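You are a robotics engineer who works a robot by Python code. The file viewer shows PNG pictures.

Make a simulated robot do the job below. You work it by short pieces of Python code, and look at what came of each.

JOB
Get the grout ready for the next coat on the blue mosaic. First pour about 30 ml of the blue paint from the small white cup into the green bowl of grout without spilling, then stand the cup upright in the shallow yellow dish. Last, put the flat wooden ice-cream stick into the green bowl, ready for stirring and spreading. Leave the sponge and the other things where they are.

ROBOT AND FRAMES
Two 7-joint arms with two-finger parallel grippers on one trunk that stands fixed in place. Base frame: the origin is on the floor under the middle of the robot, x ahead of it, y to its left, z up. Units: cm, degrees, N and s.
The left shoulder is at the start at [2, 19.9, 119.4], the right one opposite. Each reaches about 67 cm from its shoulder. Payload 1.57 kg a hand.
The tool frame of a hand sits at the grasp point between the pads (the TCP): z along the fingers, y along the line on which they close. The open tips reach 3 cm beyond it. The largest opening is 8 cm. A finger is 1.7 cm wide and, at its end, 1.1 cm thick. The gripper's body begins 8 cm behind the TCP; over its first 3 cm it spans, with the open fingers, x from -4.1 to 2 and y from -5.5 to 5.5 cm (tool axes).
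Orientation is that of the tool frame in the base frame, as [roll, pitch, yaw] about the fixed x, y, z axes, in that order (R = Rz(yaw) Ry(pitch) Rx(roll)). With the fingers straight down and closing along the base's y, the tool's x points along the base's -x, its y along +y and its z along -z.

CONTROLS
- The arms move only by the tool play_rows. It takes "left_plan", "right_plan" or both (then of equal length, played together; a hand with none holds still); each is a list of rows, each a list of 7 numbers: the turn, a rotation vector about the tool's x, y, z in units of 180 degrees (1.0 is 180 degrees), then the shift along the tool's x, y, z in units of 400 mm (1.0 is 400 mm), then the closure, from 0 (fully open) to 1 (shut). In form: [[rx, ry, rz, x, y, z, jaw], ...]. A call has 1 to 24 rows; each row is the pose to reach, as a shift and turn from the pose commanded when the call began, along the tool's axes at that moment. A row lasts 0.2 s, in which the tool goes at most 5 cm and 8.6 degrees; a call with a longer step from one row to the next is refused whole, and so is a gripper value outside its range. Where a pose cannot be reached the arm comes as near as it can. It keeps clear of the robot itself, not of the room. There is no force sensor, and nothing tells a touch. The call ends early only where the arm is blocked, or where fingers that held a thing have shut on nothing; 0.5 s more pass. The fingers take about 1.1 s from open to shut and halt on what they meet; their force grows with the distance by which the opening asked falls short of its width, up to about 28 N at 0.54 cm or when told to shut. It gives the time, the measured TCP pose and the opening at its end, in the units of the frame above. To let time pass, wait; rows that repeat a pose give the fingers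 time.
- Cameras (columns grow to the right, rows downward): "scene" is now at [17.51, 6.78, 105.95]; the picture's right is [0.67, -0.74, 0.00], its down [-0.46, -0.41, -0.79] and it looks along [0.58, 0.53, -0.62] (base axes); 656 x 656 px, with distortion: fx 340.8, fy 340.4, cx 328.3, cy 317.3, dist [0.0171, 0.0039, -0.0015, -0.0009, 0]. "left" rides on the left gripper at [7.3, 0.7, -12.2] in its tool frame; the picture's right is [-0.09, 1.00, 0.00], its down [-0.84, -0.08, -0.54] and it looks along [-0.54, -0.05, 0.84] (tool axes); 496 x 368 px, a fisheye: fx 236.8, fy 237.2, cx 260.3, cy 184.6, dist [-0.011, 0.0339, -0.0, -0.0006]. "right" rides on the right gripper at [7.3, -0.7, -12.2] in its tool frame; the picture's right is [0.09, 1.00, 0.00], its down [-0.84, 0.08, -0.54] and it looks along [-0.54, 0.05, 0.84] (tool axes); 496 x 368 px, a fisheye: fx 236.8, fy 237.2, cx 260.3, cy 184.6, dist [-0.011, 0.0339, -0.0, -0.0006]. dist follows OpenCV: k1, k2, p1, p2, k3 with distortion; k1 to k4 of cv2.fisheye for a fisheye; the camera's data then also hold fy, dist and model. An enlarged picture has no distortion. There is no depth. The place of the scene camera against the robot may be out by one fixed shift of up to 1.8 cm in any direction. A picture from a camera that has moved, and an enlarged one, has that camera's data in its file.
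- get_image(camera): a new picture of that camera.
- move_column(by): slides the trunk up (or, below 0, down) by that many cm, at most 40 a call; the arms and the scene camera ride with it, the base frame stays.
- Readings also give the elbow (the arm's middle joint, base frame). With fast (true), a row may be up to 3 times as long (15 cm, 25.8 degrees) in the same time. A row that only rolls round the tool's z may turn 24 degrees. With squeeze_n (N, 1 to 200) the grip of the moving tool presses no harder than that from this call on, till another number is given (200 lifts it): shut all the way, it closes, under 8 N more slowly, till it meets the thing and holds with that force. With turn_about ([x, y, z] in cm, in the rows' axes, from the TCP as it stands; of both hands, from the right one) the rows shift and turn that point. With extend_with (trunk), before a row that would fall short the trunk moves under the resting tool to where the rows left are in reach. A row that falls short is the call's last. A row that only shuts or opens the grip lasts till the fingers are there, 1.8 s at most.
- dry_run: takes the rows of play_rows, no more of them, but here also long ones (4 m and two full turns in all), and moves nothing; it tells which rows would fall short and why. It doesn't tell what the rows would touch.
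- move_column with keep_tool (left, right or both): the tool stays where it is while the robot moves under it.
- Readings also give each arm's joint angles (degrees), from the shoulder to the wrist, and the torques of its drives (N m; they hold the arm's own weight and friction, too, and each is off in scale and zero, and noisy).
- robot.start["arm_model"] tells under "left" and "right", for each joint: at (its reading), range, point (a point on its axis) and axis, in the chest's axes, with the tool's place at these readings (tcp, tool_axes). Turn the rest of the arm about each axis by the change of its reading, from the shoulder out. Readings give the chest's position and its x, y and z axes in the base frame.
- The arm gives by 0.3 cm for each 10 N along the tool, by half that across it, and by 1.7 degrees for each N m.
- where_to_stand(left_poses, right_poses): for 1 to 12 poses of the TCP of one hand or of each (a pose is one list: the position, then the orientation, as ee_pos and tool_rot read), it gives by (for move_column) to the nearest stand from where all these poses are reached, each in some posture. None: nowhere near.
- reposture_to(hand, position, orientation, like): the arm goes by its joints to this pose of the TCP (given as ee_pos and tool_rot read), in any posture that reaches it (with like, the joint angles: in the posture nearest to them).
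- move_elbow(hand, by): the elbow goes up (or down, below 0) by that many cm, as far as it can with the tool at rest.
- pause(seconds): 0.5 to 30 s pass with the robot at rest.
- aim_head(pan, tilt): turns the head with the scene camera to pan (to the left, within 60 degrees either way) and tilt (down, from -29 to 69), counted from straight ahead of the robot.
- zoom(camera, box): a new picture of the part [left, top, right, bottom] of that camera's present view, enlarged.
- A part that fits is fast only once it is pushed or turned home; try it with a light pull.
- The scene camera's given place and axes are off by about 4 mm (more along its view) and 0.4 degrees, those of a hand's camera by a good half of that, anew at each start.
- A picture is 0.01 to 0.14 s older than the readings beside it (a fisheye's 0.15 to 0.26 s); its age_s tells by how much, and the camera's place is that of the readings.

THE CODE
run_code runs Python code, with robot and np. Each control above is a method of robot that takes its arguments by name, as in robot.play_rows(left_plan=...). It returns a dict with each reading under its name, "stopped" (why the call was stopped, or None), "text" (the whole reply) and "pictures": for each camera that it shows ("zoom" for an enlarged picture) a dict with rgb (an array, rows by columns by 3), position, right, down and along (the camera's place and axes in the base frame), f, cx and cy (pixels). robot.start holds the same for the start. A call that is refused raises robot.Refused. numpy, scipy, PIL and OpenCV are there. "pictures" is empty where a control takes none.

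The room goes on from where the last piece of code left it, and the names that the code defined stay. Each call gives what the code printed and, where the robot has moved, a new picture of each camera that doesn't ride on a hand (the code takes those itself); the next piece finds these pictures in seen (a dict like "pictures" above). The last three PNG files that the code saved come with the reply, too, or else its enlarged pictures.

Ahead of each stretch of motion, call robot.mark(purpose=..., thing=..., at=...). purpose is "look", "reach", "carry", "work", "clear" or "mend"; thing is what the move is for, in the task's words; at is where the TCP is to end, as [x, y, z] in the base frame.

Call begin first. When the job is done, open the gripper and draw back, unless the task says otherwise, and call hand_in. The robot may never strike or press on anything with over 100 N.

Request:
begin()

```text
The code runs in /workdir/runs/start0.
t: 0.0
left_ee_pos: [22.45, 34.94, 101.77]
left_tool_rot: [180.0, -0.1, 180.0]
left_gripper_width: 7.99
left_joint angles: [-16.8, 79.2, 32.2, 126.3, 90.5, -108.3, 31.8]
left_joint torques: [4.14, 6.38, 4.0, 0.47, 0.02, -0.05, -0.04]
left_elbow: [3.13, 43.5, 115.68]
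right_ee_pos: [29.29, 3.49, 108.85]
right_tool_rot: [-180.0, 0.1, 179.9]
right_gripper_width: 8.0
right_joint angles: [92.2, -1.8, -67.2, 85.1, -89.7, 112.8, -92.6]
right_joint torques: [8.77, -0.69, 3.48, -0.25, 0.17, -0.09, 0.14]
right_elbow: [25.73, -16.67, 121.18]
trunk travel left (down, up): [-56.9, 67.1]
chest position: [-0.0, 0.03, 119.35]
chest axes: [[1.0, 0.0, 0.0], [0.0, 1.0, 0.0], [0.0, 0.0, 1.0]]
head pan, tilt: [42.0, 38.2]
at 0 s; pictures: scene
```

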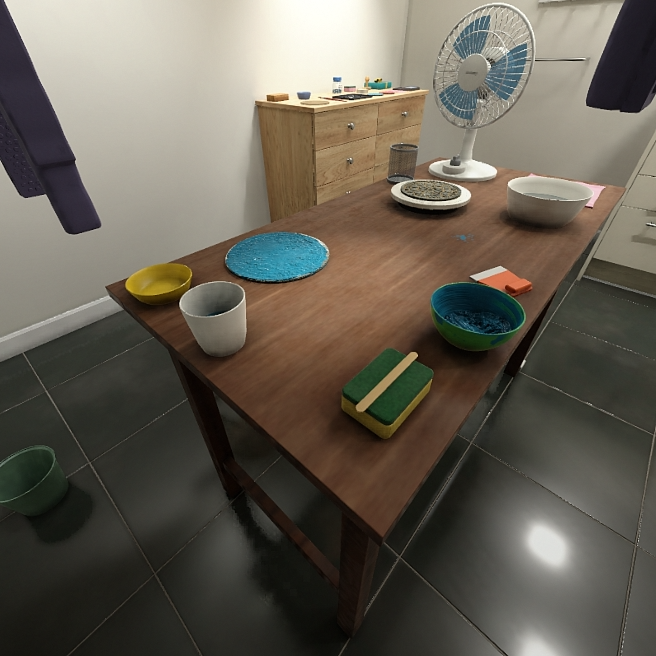

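```python
import json, cv2
from PIL import Image
s=robot.start
print({k:v for k,v in s.items() if k not in ('pictures','text')})
p=s['pictures']['scene']; print({k:v for k,v in p.items() if k!='rgb'})
def save(p,n,sc=1):
    im=Image.fromarray(p['rgb'] if isinstance(p,dict) else p)
    if sc!=1: im=im.resize((int(im.width*sc),int(im.height*sc)),Image.LANCZOS)
    im.save(n+'.png')
def meta(p): return {k:v for k,v in p.items() if k!='rgb'}
S0=p
L0=robot.get_image(camera='left')['pictures']['left']; R0=robot.get_image(camera='right')['pictures']['right']
print(meta(L0),meta(R0))
save(L0,'L0',2);save(R0,'R0',2)
Z0=robot.zoom(camera='scene',box=[110,230,270,390])['pictures']['zoom']; print(meta(Z0),Z0['rgb'].shape); save(Z0,'Z0')
```

```text
{'stopped': None, 't': 0.0, 'left_ee_pos': [22.45, 34.94, 101.77], 'left_tool_rot': [180.0, -0.1, 180.0], 'left_gripper_width': 7.99, 'left_joint angles': [-16.8, 79.2, 32.2, 126.3, 90.5, -108.3, 31.8], 'left_joint torques': [4.14, 6.38, 4.0, 0.47, 0.02, -0.05, -0.04], 'left_elbow': [3.13, 43.5, 115.68], 'right_ee_pos': [29.29, 3.49, 108.85], 'right_tool_rot': [-180.0, 0.1, 179.9], 'right_gripper_width': 8.0, 'right_joint angles': [92.2, -1.8, -67.2, 85.1, -89.7, 112.8, -92.6], 'right_joint torques': [8.77, -0.69, 3.48, -0.25, 0.17, -0.09, 0.14], 'right_elbow': [25.73, -16.67, 121.18], 'trunk travel left (down, up)': [-56.9, 67.1], 'chest position': [-0.0, 0.03, 119.35], 'chest axes': [[1.0, 0.0, 0.0], [0.0, 1.0, 0.0], [0.0, 0.0, 1.0]], 'head pan, tilt': [42.0, 38.2], 'arm_model': {'left': {'at': [-16.76, 79.22, 32.21, 126.28, 90.47, -108.27, 31.82], 'range': [[-66.0, 170.0], [-23.0, 147.0], [-147.0, 147.0], [2.0, 144.0], [-164.0, 164.0], [-115.0, 115.0], [-172.0, 172.0]], 'point': [[2.0, 13.78, 0.0], [2.0, 19.89, 0.0], [1.61, 26.94, -1.29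], [3.23, 43.65, -3.61], [10.3, 42.34, -1.37], [22.42, 34.82, 3.33], [22.42, 34.82, -2.17]], 'axis': [[0.0, -1.0, 0.0], [0.9575, 0.0, -0.2883], [0.0539, -0.9824, 0.1791], [0.2707, -0.1583, -0.9496], [-0.8067, 0.501, -0.3135], [-0.5275, -0.8495, -0.0001], [0.0, -0.0001, 1.0]], 'slides': [False, False, False, False, False, False, False], 'tcp': [22.42, 34.82, -17.67], 'tool_axes': [[-1.0, 0.0003, 0.0], [0.0003, 1.0, 0.0001], [0.0, 0.0001, -1.0]]}, 'right': {'at': [92.2, -1.82, -67.23, 85.07, -89.68, 112.8, -92.6], 'range': [[-66.0, 170.0], [-23.0, 147.0], [-147.0, 147.0], [2.0, 144.0], [-164.0, 164.0], [-115.0, 115.0], [-172.0, 172.0]], 'point': [[2.0, -13.78, 0.0], [2.0, -19.89, 0.0], [9.17, -19.67, 0.28], [25.77, -16.72, 1.93], [28.69, -10.34, 4.68], [29.32, 3.49, 10.5], [29.32, 3.49, 5.0]], 'axis': [[0.0, -1.0, 0.0], [0.0384, 0.0, -0.9993], [0.9988, 0.0317, 0.0384], [-0.0231, -0.3869, 0.9219], [0.042, 0.9209, 0.3875], [-0.999, 0.0455, 0.0], [0.0, 0.0001, -1.0]], 'slides': [False, False, False, False, False, False, False], 'tcp': [29.32, 3.49, -10.5], 'tool_axes': [[-1.0, 0.0002, 0.0], [0.0002, 1.0, 0.0001], [0.0, 0.0001, -1.0]]}}}
{'position': array([ 17.51,   6.78, 105.95]), 'right': array([ 0.6693, -0.743 ,  0.    ]), 'down': array([-0.4597, -0.414 , -0.7857]), 'along': array([ 0.5838,  0.5258, -0.6187]), 'f': 340.8, 'cx': 328.3, 'cy': 317.3, 'fy': 340.4, 'dist': array([ 0.0171,  0.0039, -0.0015, -0.0009,  0.    ]), 'model': 'radial', 'age_s': 0.029}
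{'position': array([ 15.13,  35.55, 114.04]), 'right': array([9.270e-02, 9.957e-01, 7.000e-04]), 'down': array([ 0.8362, -0.0782,  0.5429]), 'along': array([ 0.5406, -0.0497, -0.8398]), 'f': 236.8, 'cx': 260.3, 'cy': 184.6, 'fy': 237.2, 'dist': array([-0.011 ,  0.0339, -0.    , -0.0006]), 'model': 'fisheye', 'age_s': 0.254} {'position': array([ 22.02,   2.73, 120.98]), 'right': array([-9.200e-02,  9.958e-01,  9.000e-04]), 'down': array([0.8368, 0.0769, 0.542 ]), 'along': array([ 0.5397,  0.0507, -0.8404]), 'f': 236.8, 'cx': 260.3, 'cy': 184.6, 'fy': 237.2, 'dist': array([-0.011 ,  0.0339, -0.    , -0.0006]), 'model': 'fisheye', 'age_s': 0.234}
{'position': array([ 17.51,   6.78, 105.95]), 'right': array([ 0.6693, -0.743 ,  0.    ]), 'down': array([-0.4597, -0.414 , -0.7857]), 'along': array([ 0.5838,  0.5258, -0.6187]), 'f': 1398.0, 'cx': 890.6, 'cy': 357.4, 'age_s': 0.029} (656, 656, 3)
at 0 s; pictures: L0.png, R0.png, Z0.png
```

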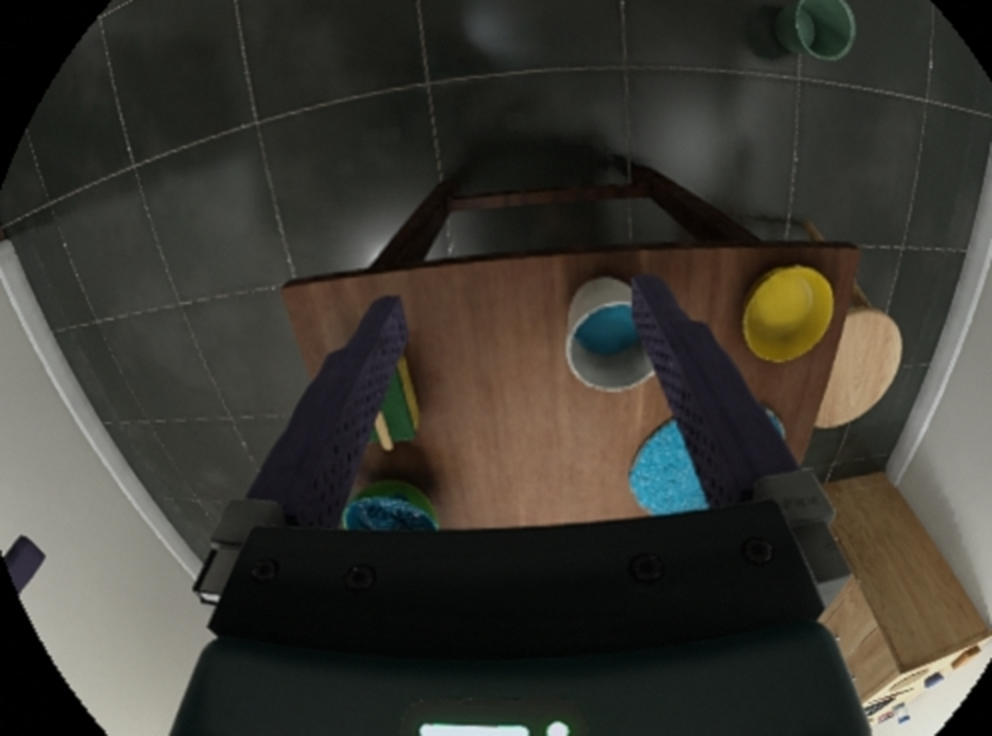

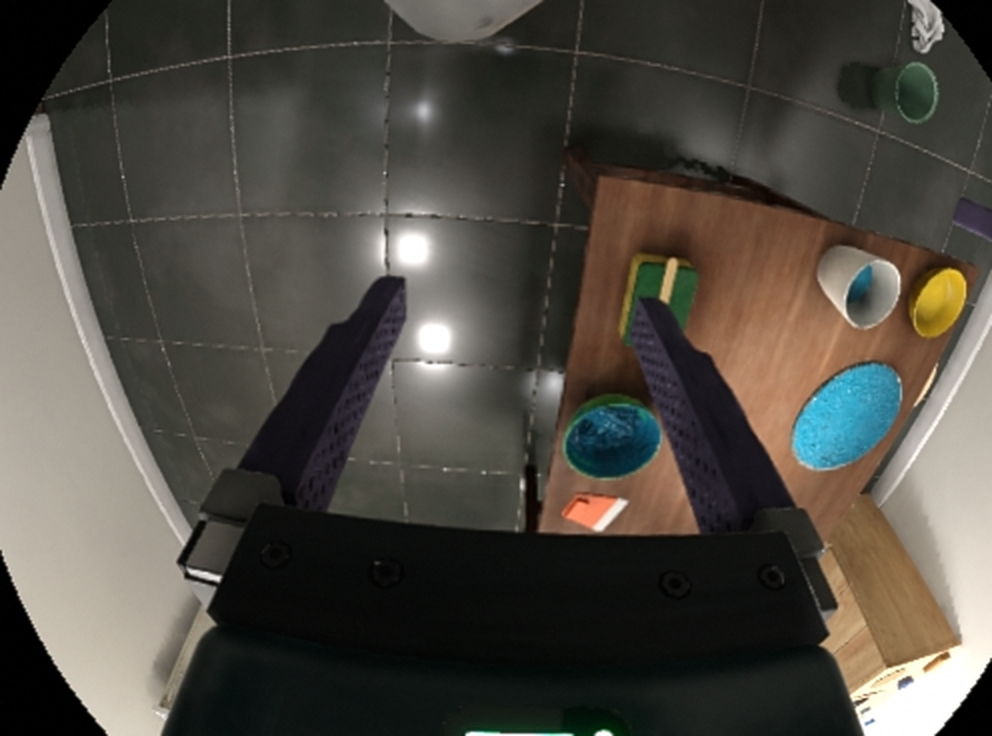

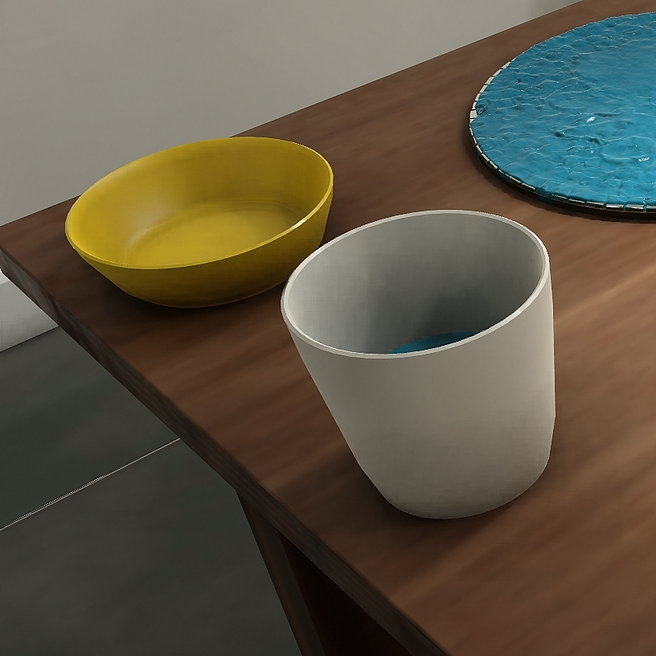

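```python
Z1=robot.zoom(camera='scene',box=[420,255,540,375])['pictures']['zoom']; save(Z1,'Z1')
Z2=robot.zoom(camera='scene',box=[330,335,440,445])['pictures']['zoom']; save(Z2,'Z2')
Z3=robot.zoom(camera='scene',box=[160,265,270,375])['pictures']['zoom']; save(Z3,'Z3')
for z in (Z1,Z2,Z3): print(meta(z))
```

```text
{'position': array([ 17.51,   6.78, 105.95]), 'right': array([ 0.6693, -0.743 ,  0.    ]), 'down': array([-0.4597, -0.414 , -0.7857]), 'along': array([ 0.5838,  0.5258, -0.6187]), 'f': 1864.3, 'cx': -498.4, 'cy': 340.0, 'age_s': 0.029}
{'position': array([ 17.51,   6.78, 105.95]), 'right': array([ 0.6693, -0.743 ,  0.    ]), 'down': array([-0.4597, -0.414 , -0.7857]), 'along': array([ 0.5838,  0.5258, -0.6187]), 'f': 2032.8, 'cx': -10.1, 'cy': -105.9, 'age_s': 0.029}
{'position': array([ 17.51,   6.78, 105.95]), 'right': array([ 0.6693, -0.743 ,  0.    ]), 'down': array([-0.4597, -0.414 , -0.7857]), 'along': array([ 0.5838,  0.5258, -0.6187]), 'f': 2032.8, 'cx': 1000.3, 'cy': 311.5, 'age_s': 0.029}
at 0 s; pictures: Z1.png, Z2.png, Z3.png
```

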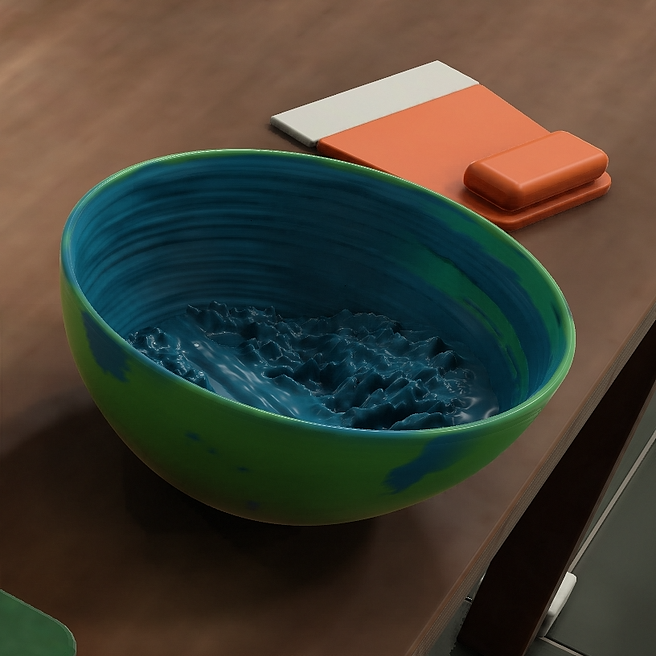

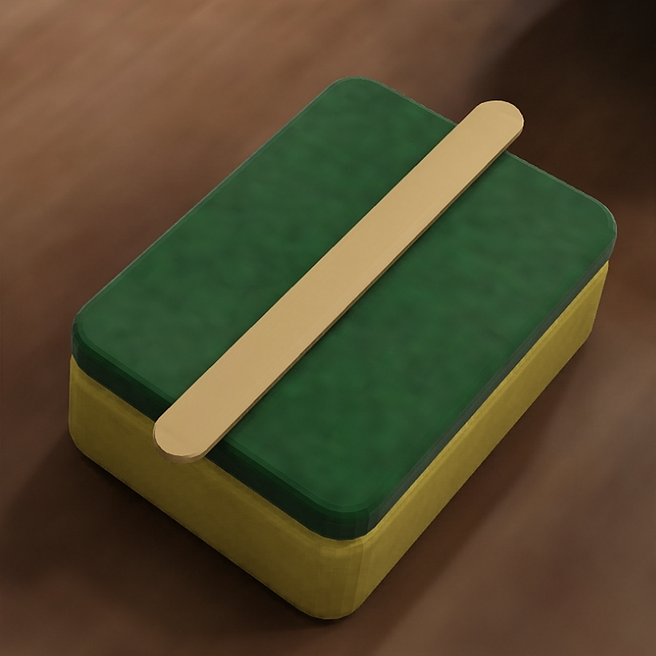

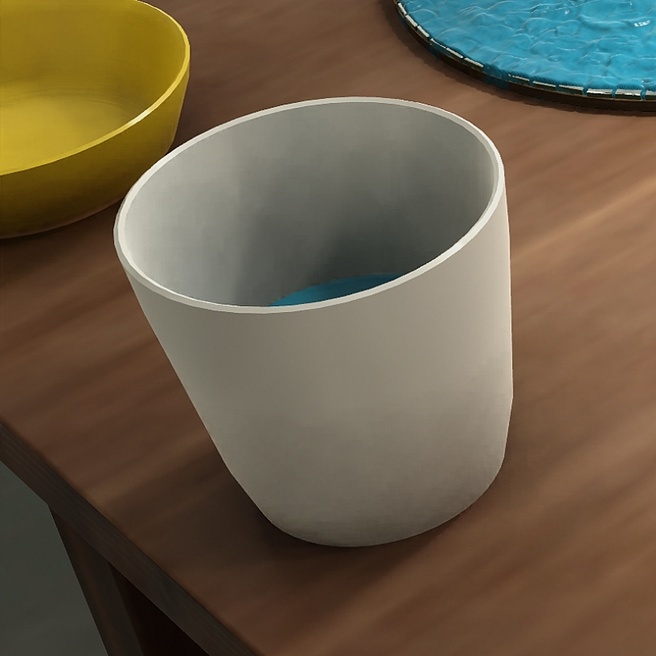

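```python
ZL=robot.zoom(camera='left',box=[266,126,356,206])['pictures']['zoom']; save(ZL,'ZL')
ZR=robot.zoom(camera='right',box=[396,105,492,185])['pictures']['zoom']; save(ZR,'ZR')
ZR2=robot.zoom(camera='right',box=[250,110,390,260])['pictures']['zoom']; save(ZR2,'ZR2')
for z in (ZL,ZR,ZR2): print(meta(z),z['rgb'].shape)
```

```text
{'position': array([ 15.13,  35.55, 114.04]), 'right': array([9.270e-02, 9.957e-01, 7.000e-04]), 'down': array([ 0.8362, -0.0782,  0.5429]), 'along': array([ 0.5406, -0.0497, -0.8398]), 'f': 1199.9, 'cx': -29.1, 'cy': 350.7, 'age_s': 0.254} (496, 496, 3)
{'position': array([ 22.02,   2.73, 120.98]), 'right': array([-9.200e-02,  9.958e-01,  9.000e-04]), 'down': array([0.8368, 0.0769, 0.542 ]), 'along': array([ 0.5397,  0.0507, -0.8404]), 'f': 574.6, 'cx': -370.8, 'cy': 395.7, 'age_s': 0.234} (496, 496, 3)
{'position': array([ 22.02,   2.73, 120.98]), 'right': array([-9.200e-02,  9.958e-01,  9.000e-04]), 'down': array([0.8368, 0.0769, 0.542 ]), 'along': array([ 0.5397,  0.0507, -0.8404]), 'f': 677.8, 'cx': 48.1, 'cy': 246.5, 'age_s': 0.234} (496, 496, 3)
at 0 s; pictures: ZL.png, ZR.png, ZR2.png
```

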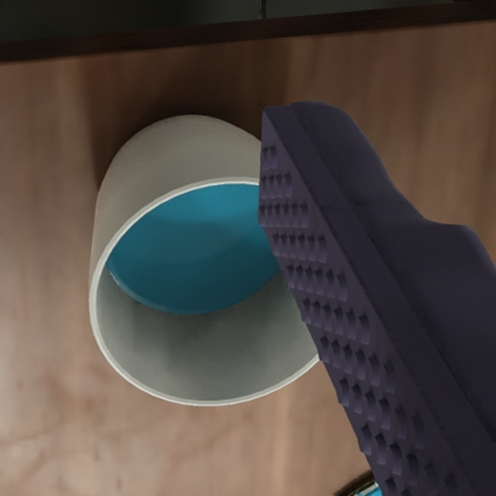

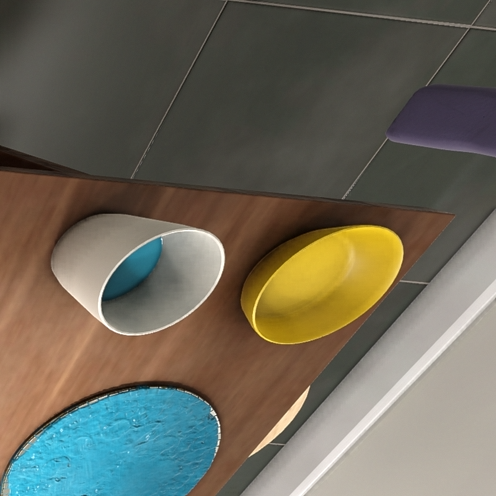

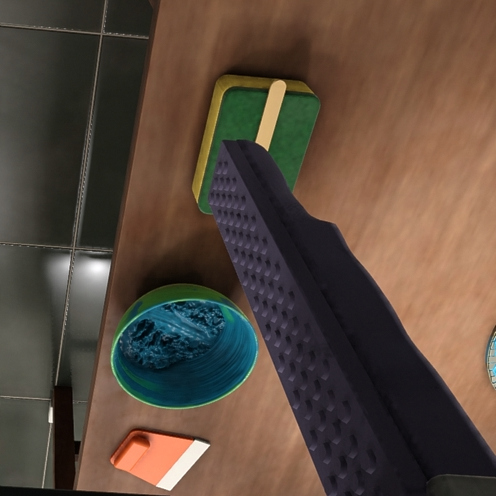

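```python
from scipy.optimize import least_squares
from scipy.spatial.transform import Rotation as Rot
def axes(p):
    M=np.array([p['right'],p['down'],p['along']],float)
    U,_,V=np.linalg.svd(M); return U@V
def K(p): return np.array([[p['f'],0,p['cx']],[0,p.get('fy',p['f']),p['cy']],[0,0,1.]])
def ray(p,uv):
    uv=np.array(uv,float).reshape(-1,1,2)
    m=p.get('model')
    if m=='fisheye': n=cv2.fisheye.undistortPoints(uv,K(p),np.array(p['dist'],float))
    elif m=='radial': n=cv2.undistortPoints(uv,K(p),np.array(p['dist'],float))
    else: n=cv2.undistortPoints(uv,K(p),np.zeros(5))
    n=n.reshape(-1,2); d=np.c_[n,np.ones(len(n))]@axes(p)
    d/=np.linalg.norm(d,axis=1)[:,None]
    return d
def proj(p,X):
    X=np.array(X,float).reshape(-1,3)
    c=(X-p['position'])@axes(p).T
    m=p.get('model')
    if m=='fisheye':
        r=np.hypot(c[:,0],c[:,1]); th=np.arctan2(r,c[:,2]); k=p['dist']
        td=th*(1+k[0]*th**2+k[1]*th**4+k[2]*th**6+k[3]*th**8)
        n=c[:,:2]*(td/np.maximum(r,1e-9))[:,None]
        return n*[p['f'],p['fy']]+[p['cx'],p['cy']]
    if m=='radial':
        return cv2.projectPoints(c.reshape(-1,1,3),np.zeros(3),np.zeros(3),K(p),np.array(p['dist'],float))[0].reshape(-1,2)
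    return c[:,:2]/c[:,2:]*p['f']+[p['cx'],p['cy']]
def onz(p,uv,z):
    d=ray(p,uv); t=(z-p['position'][2])/d[:,2]
    return p['position']+d*t[:,None]
def tri(obs):
    A=np.zeros((3,3));b=np.zeros(3)
    for p,uv in obs:
        d=ray(p,uv)[0];M=np.eye(3)-np.outer(d,d);A+=M;b+=M@p['position']
    X=np.linalg.solve(A,b)
    return X,[ (proj(p,X)[0]-uv).round(1) for p,uv in obs]
np.set_printoptions(precision=2,suppress=True,linewidth=150)
print('corner near', tri([(S0,(383,537)),(L0,(141.5,144)),(R0,(299,88))]))
print('corner near LR', tri([(L0,(141.5,144)),(R0,(299,88))]))
print('corner left', tri([(S0,(105.5,286.5)),(L0,(429.5,124)),(ZR,(455,215))]))
print('corner left LR', tri([(L0,(429.5,124)),(ZR,(455,215))]))
print('stick near', tri([(Z2,(165,449)),(ZR2,(279,80))]))
print('stick far', tri([(Z2,(510,104)),(L0,(194,225))]))
print('spatula', tri([(Z1,(438,61)),(ZR2,(171,489))]),tri([(Z1,(271,117)),(ZR2,(210,444))]))
```

```text
corner near (array([28.86, 10.88, 74.38]), [array([ 0.2, -3.6]), array([-0.1, -0.9]), array([-0.6, -0.3])])
corner near LR (array([28.91, 10.99, 74.62]), [array([-0.1, -0.2]), array([0. , 0.3])])
corner left (array([29.09, 70.06, 73.47]), [array([-2.1, -3.7]), array([ 0.6, -1.8]), array([-17.3,   2. ])])
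corner left LR (array([28.51, 67.77, 75.99]), [array([-0.1, -0.4]), array([0.2, 1. ])])
stick near (array([35.95, 19.52, 76.21]), [array([-11.9,  -9.8]), array([-4.1, -0.3])])
stick far (array([46.59, 18.62, 77.9 ]), [array([ 14.5, -21. ]), array([ 0.1, -2.4])])
spatula (array([83.01, 21.46, 72.9 ]), [array([-11.7,  -8. ]), array([-4.4, -1.4])]) (array([75.96, 24.35, 72.55]), [array([-10.3,  -7.1]), array([-4., -1.])])
at 0 s; pictures: none, as the robot has not moved
```

```python
def zm(cam,c,h):
    return robot.zoom(camera=cam,box=[int(c[0]-h),int(c[1]-h),int(c[0]+h),int(c[1]+h)])['pictures']['zoom']
def grid(p,step=50):
    im=p['rgb'].copy()
    for u in range(0,im.shape[1],step):
        cv2.line(im,(u,0),(u,6),(255,255,0),1); cv2.putText(im,str(u),(u+1,16),cv2.FONT_HERSHEY_PLAIN,0.8,(255,255,0),1)
        cv2.line(im,(0,u),(6,u),(255,255,0),1); cv2.putText(im,str(u),(8,u+4),cv2.FONT_HERSHEY_PLAIN,0.8,(255,255,0),1)
    return im
ZLa=zm('left',(180,200),70); ZLb=zm('left',(385,170),62); ZRa=zm('right',(320,118),42)
save(ZLa,'ZLa',2);save(ZLb,'ZLb',2);save(ZRa,'ZRa',2)
```

```text
at 0 s; pictures: ZLa.png, ZLb.png, ZRa.png
```

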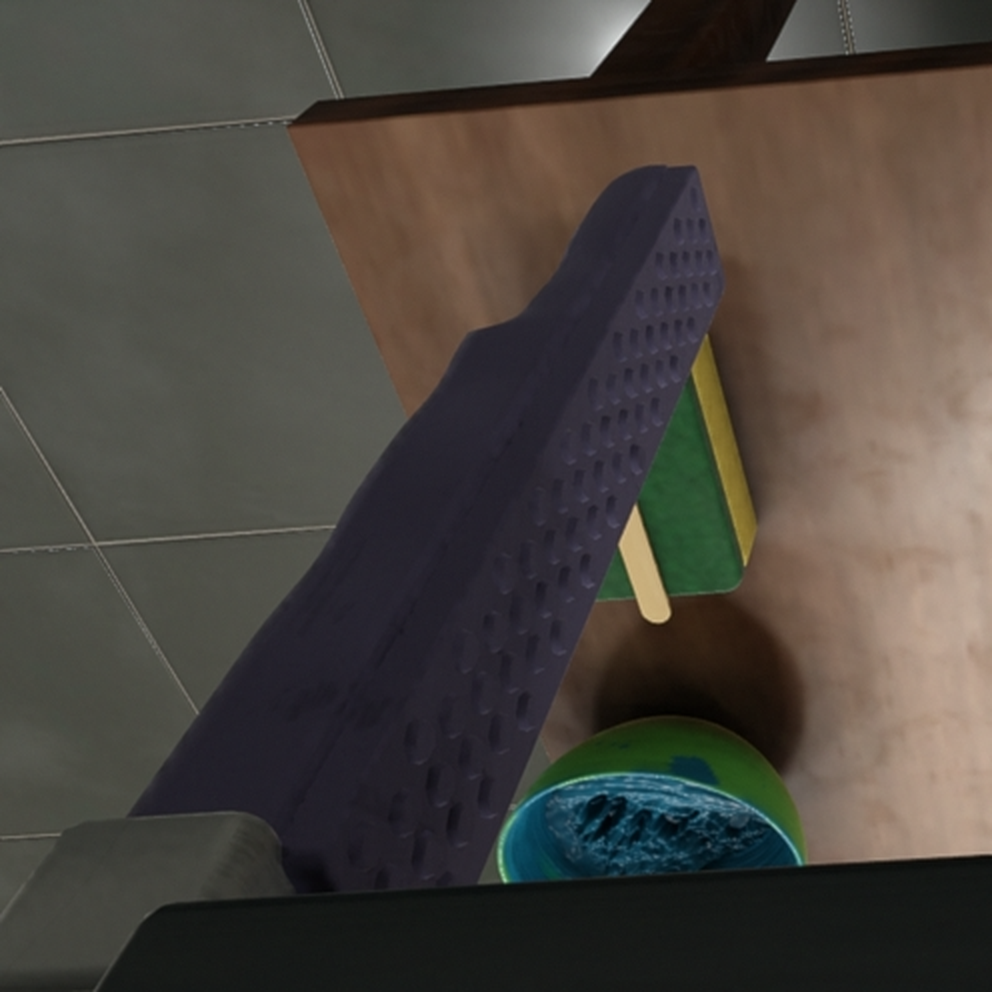

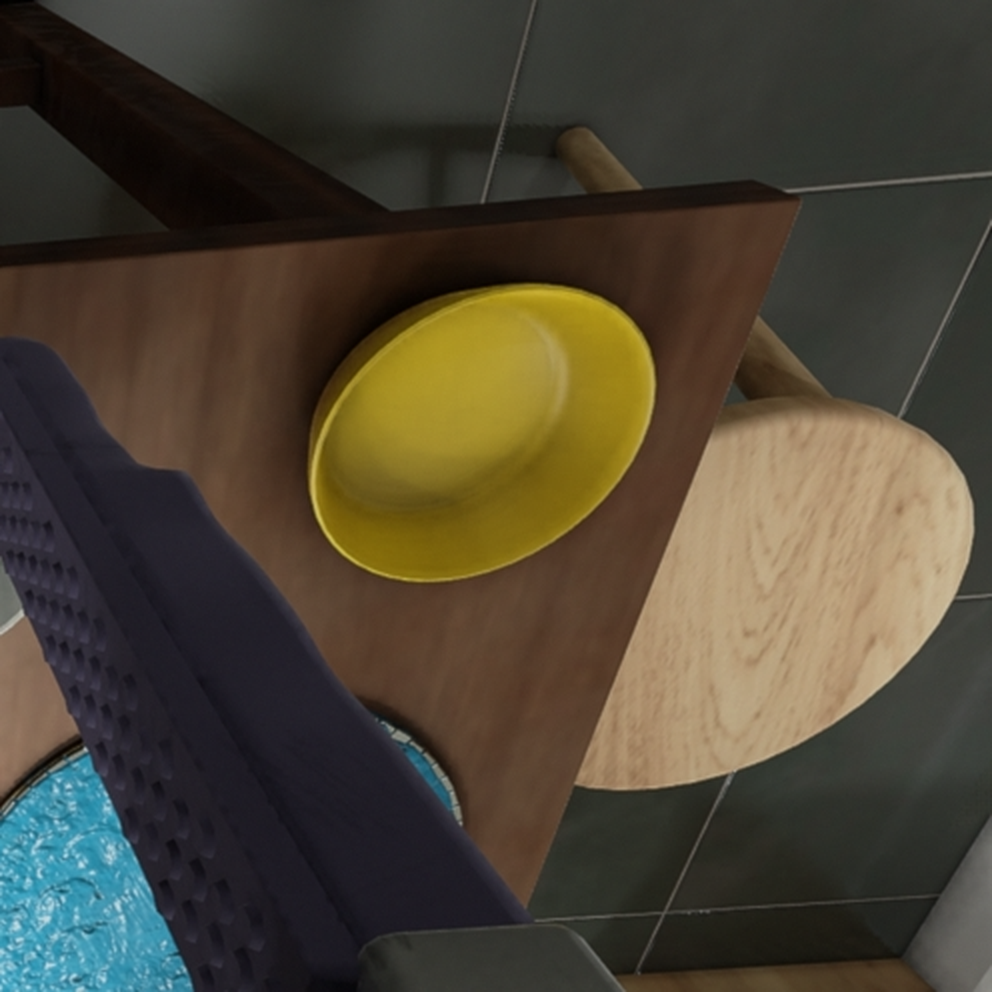

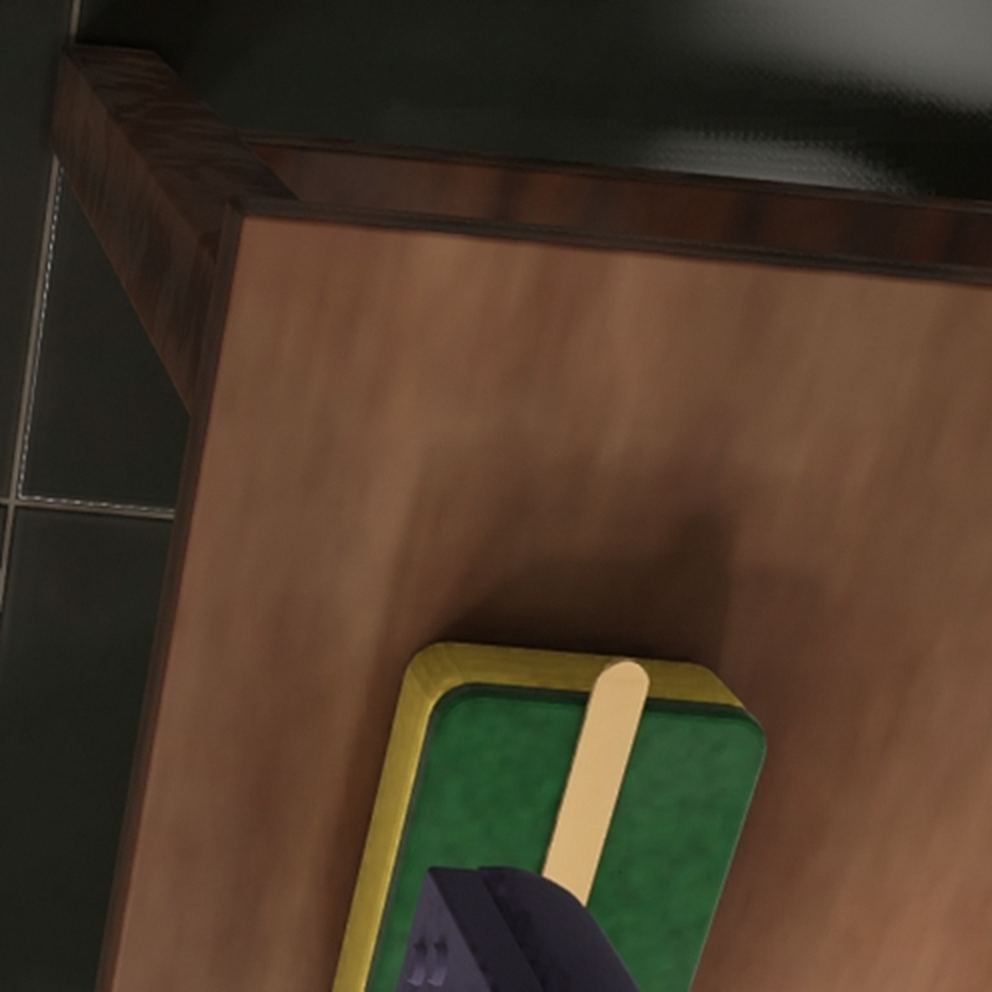

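```python
ZSa=zm('scene',(383,520),55); ZSb=zm('scene',(150,285),55); ZRb=zm('right',(305,230),42)
save(ZSa,'ZSa',1.5);save(ZSb,'ZSb',1.5);save(ZRb,'ZRb',2)
```

```text
at 0 s; pictures: ZSa.png, ZSb.png, ZRb.png
```

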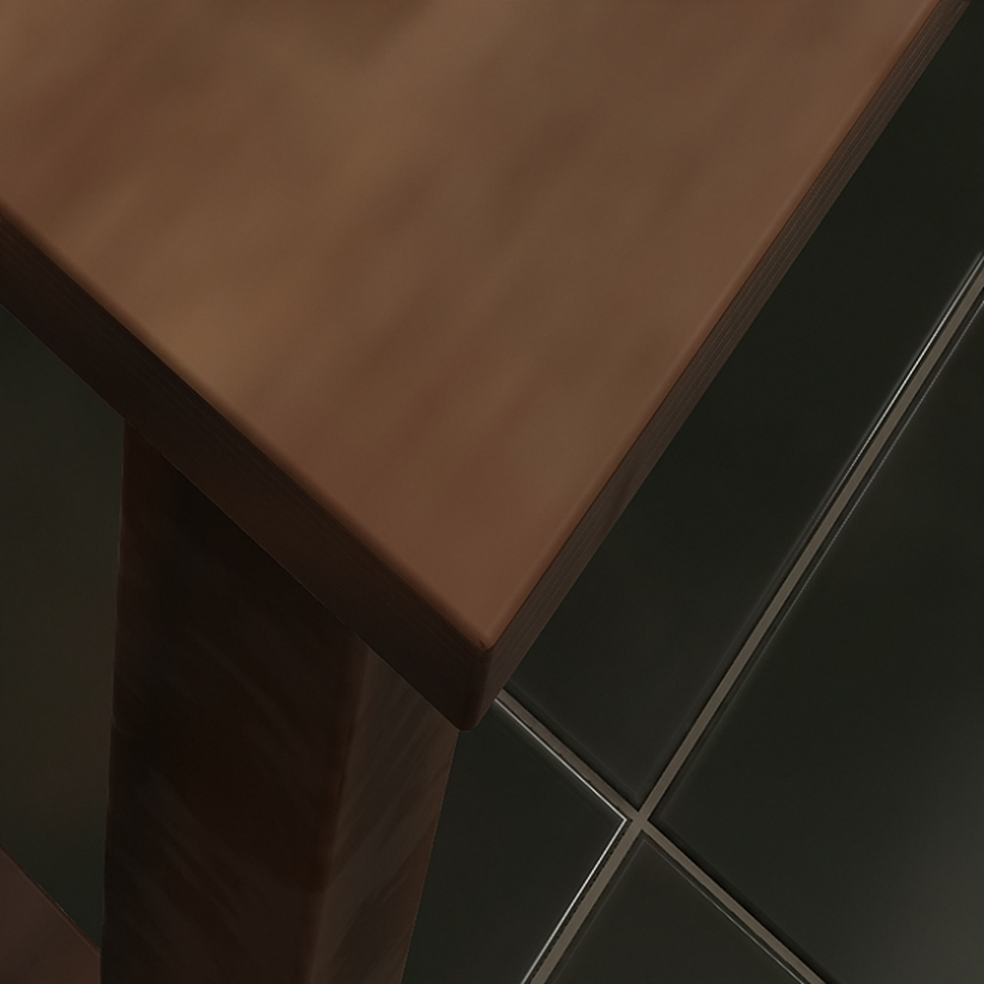

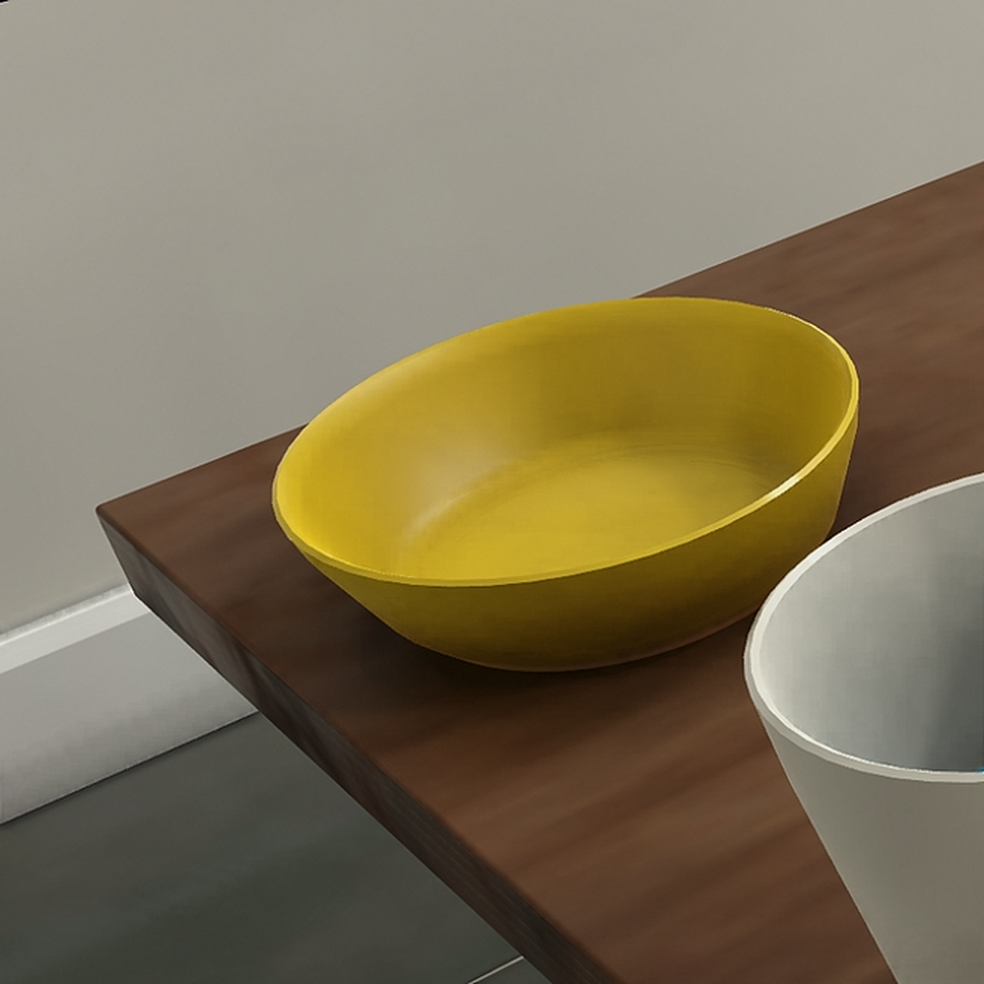

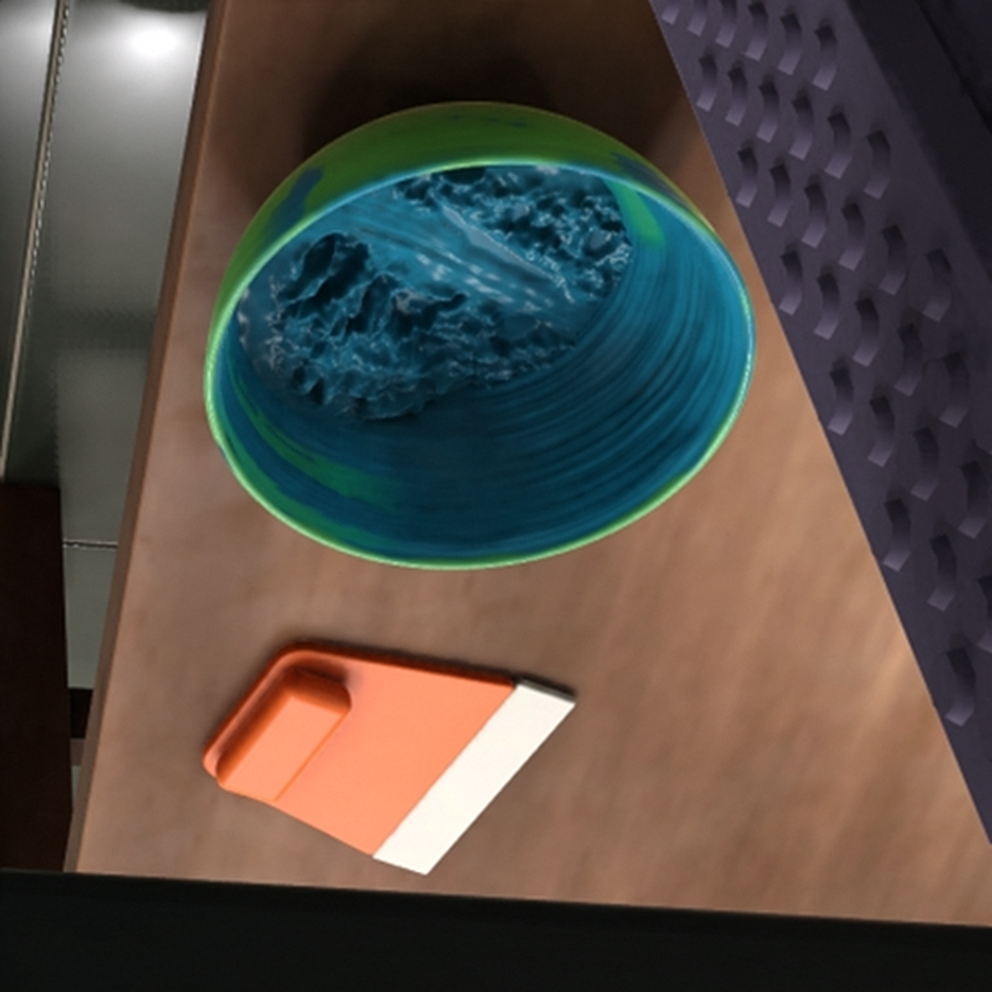

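```python
def corr(p,c):
    q=dict(p); A=axes(p)
    A2=Rot.from_rotvec(np.radians(c[:3])).as_matrix()@A
    q['right'],q['down'],q['along']=A2; q['position']=np.array(p['position'])+np.array(c[3:6])@A
    return q
def circ(c,r,n=180,ax=None):
    t=np.linspace(0,2*np.pi,n,endpoint=False)
    P=np.c_[r*np.cos(t),r*np.sin(t),0*t]
    if ax is not None: P=P@ax.T
    return P+np.array(c)
def circ_res(p,uv,c,r):
    # angular residual (mrad) to a horizontal circle
    P=onz(p,uv,c[2]); d=P[:,:2]-c[:2]; n=np.linalg.norm(d,axis=1); u=d/n[:,None]
    Q=np.c_[c[:2]+u*r,np.full(len(P),c[2])]; T=np.c_[-u[:,1],u[:,0],0*n]
    N=np.cross(Q-p['position'],T); N/=np.linalg.norm(N,axis=1)[:,None]
    return 1000*np.sum(ray(p,uv)*N,axis=1)
def sc(pts,s): return (np.array(pts,float)+0.5)/s-0.5
pts={ 'cn':[('S',ZSa,sc((486,650),1.5)),('L',ZLa,sc((289,126),2)),('R',ZRa,sc((243,214),2))],
 'cl':[('S',ZSb,sc((96,508),1.5)),('L',ZLb,sc((801,197),2)),('R',ZR,(455,215))],
 'sn':[('S',Z2,(163,451)),('R',ZRa,sc((629,659),2))],
 'sf':[('S',Z2,(513,104)),('L',ZLa,sc((660,624),2))],
 'p1':[('S',Z1,(438,60)),('R',ZRb,sc((426,875),2))],
 'p2':[('S',Z1,(271,117)),('R',ZRb,sc((576,703),2))],
 'p3':[('S',Z1,(479,83)),('R',ZRb,sc((373,856),2))],
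 'f1':[('S',ZSa,sc((640,821),1.5)),('R',ZRa,sc((13,503),2))],
}
circs={'cup':[('S',Z3,[(114,238),(360,96),(505,180),(265,313),(160,295),(400,285),(470,240),(180,146),(270,108),(450,112)]),
              ('L',ZL,[(89,300),(200,406),(230,177),(140,207),(120,373),(300,374)]),
              ('R',ZR,[(100,305),(130,335),(225,255),(195,229)])],
 'dish':[('S',ZSb,sc([(272,495),(859,395),(670,297),(450,586),(480,329),(700,538),(800,319)],1.5)),
         ('L',ZLb,sc([(309,475),(656,380),(425,582),(540,283),(565,530),(390,345)],2)),
         ('R',ZR,[(403,248),(288,344),(370,225)])],
 'bowl':[('S',Z1,[(61,250),(220,149),(576,335),(390,438),(400,177),(200,398),(520,246)]),
         ('R',ZRb,sc([(205,385),(755,340),(450,570),(510,160),(640,513),(280,514)],2)),
         ('L',ZLa,sc([(497,855),(635,772),(790,843)],2))]}
X0={k:tri([(p,uv) for _,p,uv in v])[0] for k,v in pts.items()}
C0={'cup':[33,42,83,3.7],'dish':[35,60,78,5.5],'bowl':[59,17,82,7]}
def unpack(x):
    cam={'S':x[0:6],'L':x[6:12],'R':x[12:18]}; i=18; X={};C={}
    for k in pts: X[k]=x[i:i+3]; i+=3
    for k in circs: C[k]=x[i:i+4]; i+=4
    return cam,X,C
def res(x):
    cam,X,C=unpack(x); r=[]
    for k,v in pts.items():
        for c,p,uv in v:
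            q=corr(p,cam[c]); d=X[k]-q['position']; d/=np.linalg.norm(d)
            r+=list(1000*np.cross(d,ray(q,uv)[0])/0.8)
    for k,v in circs.items():
        for c,p,uv in v: r+=list(circ_res(corr(p,cam[c]),uv,C[k][:3],C[k][3])/0.8)
    r+=list(cam['S'][:3]/0.3)+list(cam['S'][3:]/1.0)
    for c in 'LR': r+=list(cam[c][:3]/0.2)+list(cam[c][3:]/0.2)
    r+=[(X['cn'][2]-X['cl'][2])/0.05,X['f1'][2]/0.2,(X['p1'][2]-X['p2'][2])/0.05]
    return np.array(r)
x0=np.r_[np.zeros(18),np.concatenate(list(X0.values())),np.concatenate(list(C0.values()))]
sol=least_squares(res,x0,loss='soft_l1'); cam,X,C=unpack(sol.x)
print(cam);print(X);print(C);print(np.round(sol.fun,1))
sd=np.sqrt(np.diag(np.linalg.inv(sol.jac.T@sol.jac))); print(unpack(sd))
```

```text
{'S': array([-0.19,  0.19, -0.13,  0.13, -0.88, -0.84]), 'L': array([-0.14,  0.01,  0.17, -0.  , -0.04,  0.06]), 'R': array([-0.02,  0.3 , -0.05,  0.01,  0.02, -0.03])}
{'cn': array([28.83, 10.86, 74.8 ]), 'cl': array([28.81, 68.92, 74.8 ]), 'sn': array([35.22, 18.78, 78.51]), 'sf': array([46.73, 18.83, 78.35]), 'p1': array([80.2 , 20.47, 75.47]), 'p2': array([72.9 , 23.11, 75.47]), 'p3': array([79.45, 18.84, 75.53]), 'f1': array([54.37, 14.69, -0.  ])}
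{'cup': array([34.06, 41.41, 82.47,  4.  ]), 'dish': array([34.66, 59.43, 77.74,  5.02]), 'bowl': array([57.21, 16.5 , 80.72,  5.77])}
[ 0.3 -0.7  0.   0.2  0.3 -0.1 -0.5  0.5  0.   0.3  0.   0.2 -0.1  0.   0.  -0.2 -0.2 -0.2  0.3 -0.   0.2 -0.4 -0.  -0.1 -0.   0.1  0.  -0.  -0.1
  0.  -0.  -0.1 -0.1  0.1  0.1  0.1 -0.   0.1 -0.   0.  -0.1  0.  -0.   0.  -0.   0.  -0.   0.  -0.5  0.2 -0.2  0.6 -0.2  0.1  0.2  0.6  0.8  0.1
  0.6  0.7 -0.  -0.1  0.3  0.3 -0.4  0.9 -0.7  1.4 -0.7 -0.9 -2.5 -0.2  0.1 -1.1 -0.  -0.2  0.1 -0.3 -0.   0.2 -0.3  0.6  0.6  1.   0.5 -1.3 -3.3
 -0.3 -0.3  0.2  0.6  0.7  0.8  0.5  1.1  2.7 -0.2 -0.2 -0.2  0.7 -2.  -1.4 -1.9 -0.4 -0.2 -0.4 -0.6  0.6 -0.4  0.1 -0.9 -0.8 -0.7  0.   0.8 -0.
 -0.2  0.3 -0.1  1.5 -0.2  0.   0.1 -0.2 -0.1 -0.   0. ]
({'S': array([0.14, 0.16, 0.13, 0.17, 0.21, 0.16]), 'L': array([0.18, 0.17, 0.16, 0.19, 0.17, 0.16]), 'R': array([0.14, 0.15, 0.15, 0.19, 0.17, 0.16])}, {'cn': array([0.2 , 0.18, 0.4 ]), 'cl': array([0.25, 0.52, 0.4 ]), 'sn': array([0.24, 0.19, 0.43]), 'sf': array([0.29, 0.18, 0.37]), 'p1': array([0.6 , 0.26, 0.42]), 'p2': array([0.53, 0.25, 0.42]), 'p3': array([0.64, 0.26, 0.45]), 'f1': array([0.34, 0.32, 0.2 ])}, {'cup': array([0.22, 0.26, 0.33, 0.04]), 'dish': array([0.26, 0.42, 0.38, 0.05]), 'bowl': array([0.37, 0.2 , 0.36, 0.05])})
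at 0 s; pictures: none, as the robot has not moved
```

```python
cS=lambda p:corr(p,cam['S']); cL=lambda p:corr(p,cam['L']); cR=lambda p:corr(p,cam['R'])
ZLc=zm('left',(304,166),31); ZRc=zm('right',(429,143),31)
save(Z3,'Z3',2); save(ZLc,'ZLc',2.5); save(ZRc,'ZRc',2.5)
```

```text
at 0 s; pictures: Z3.png, ZLc.png, ZRc.png
```

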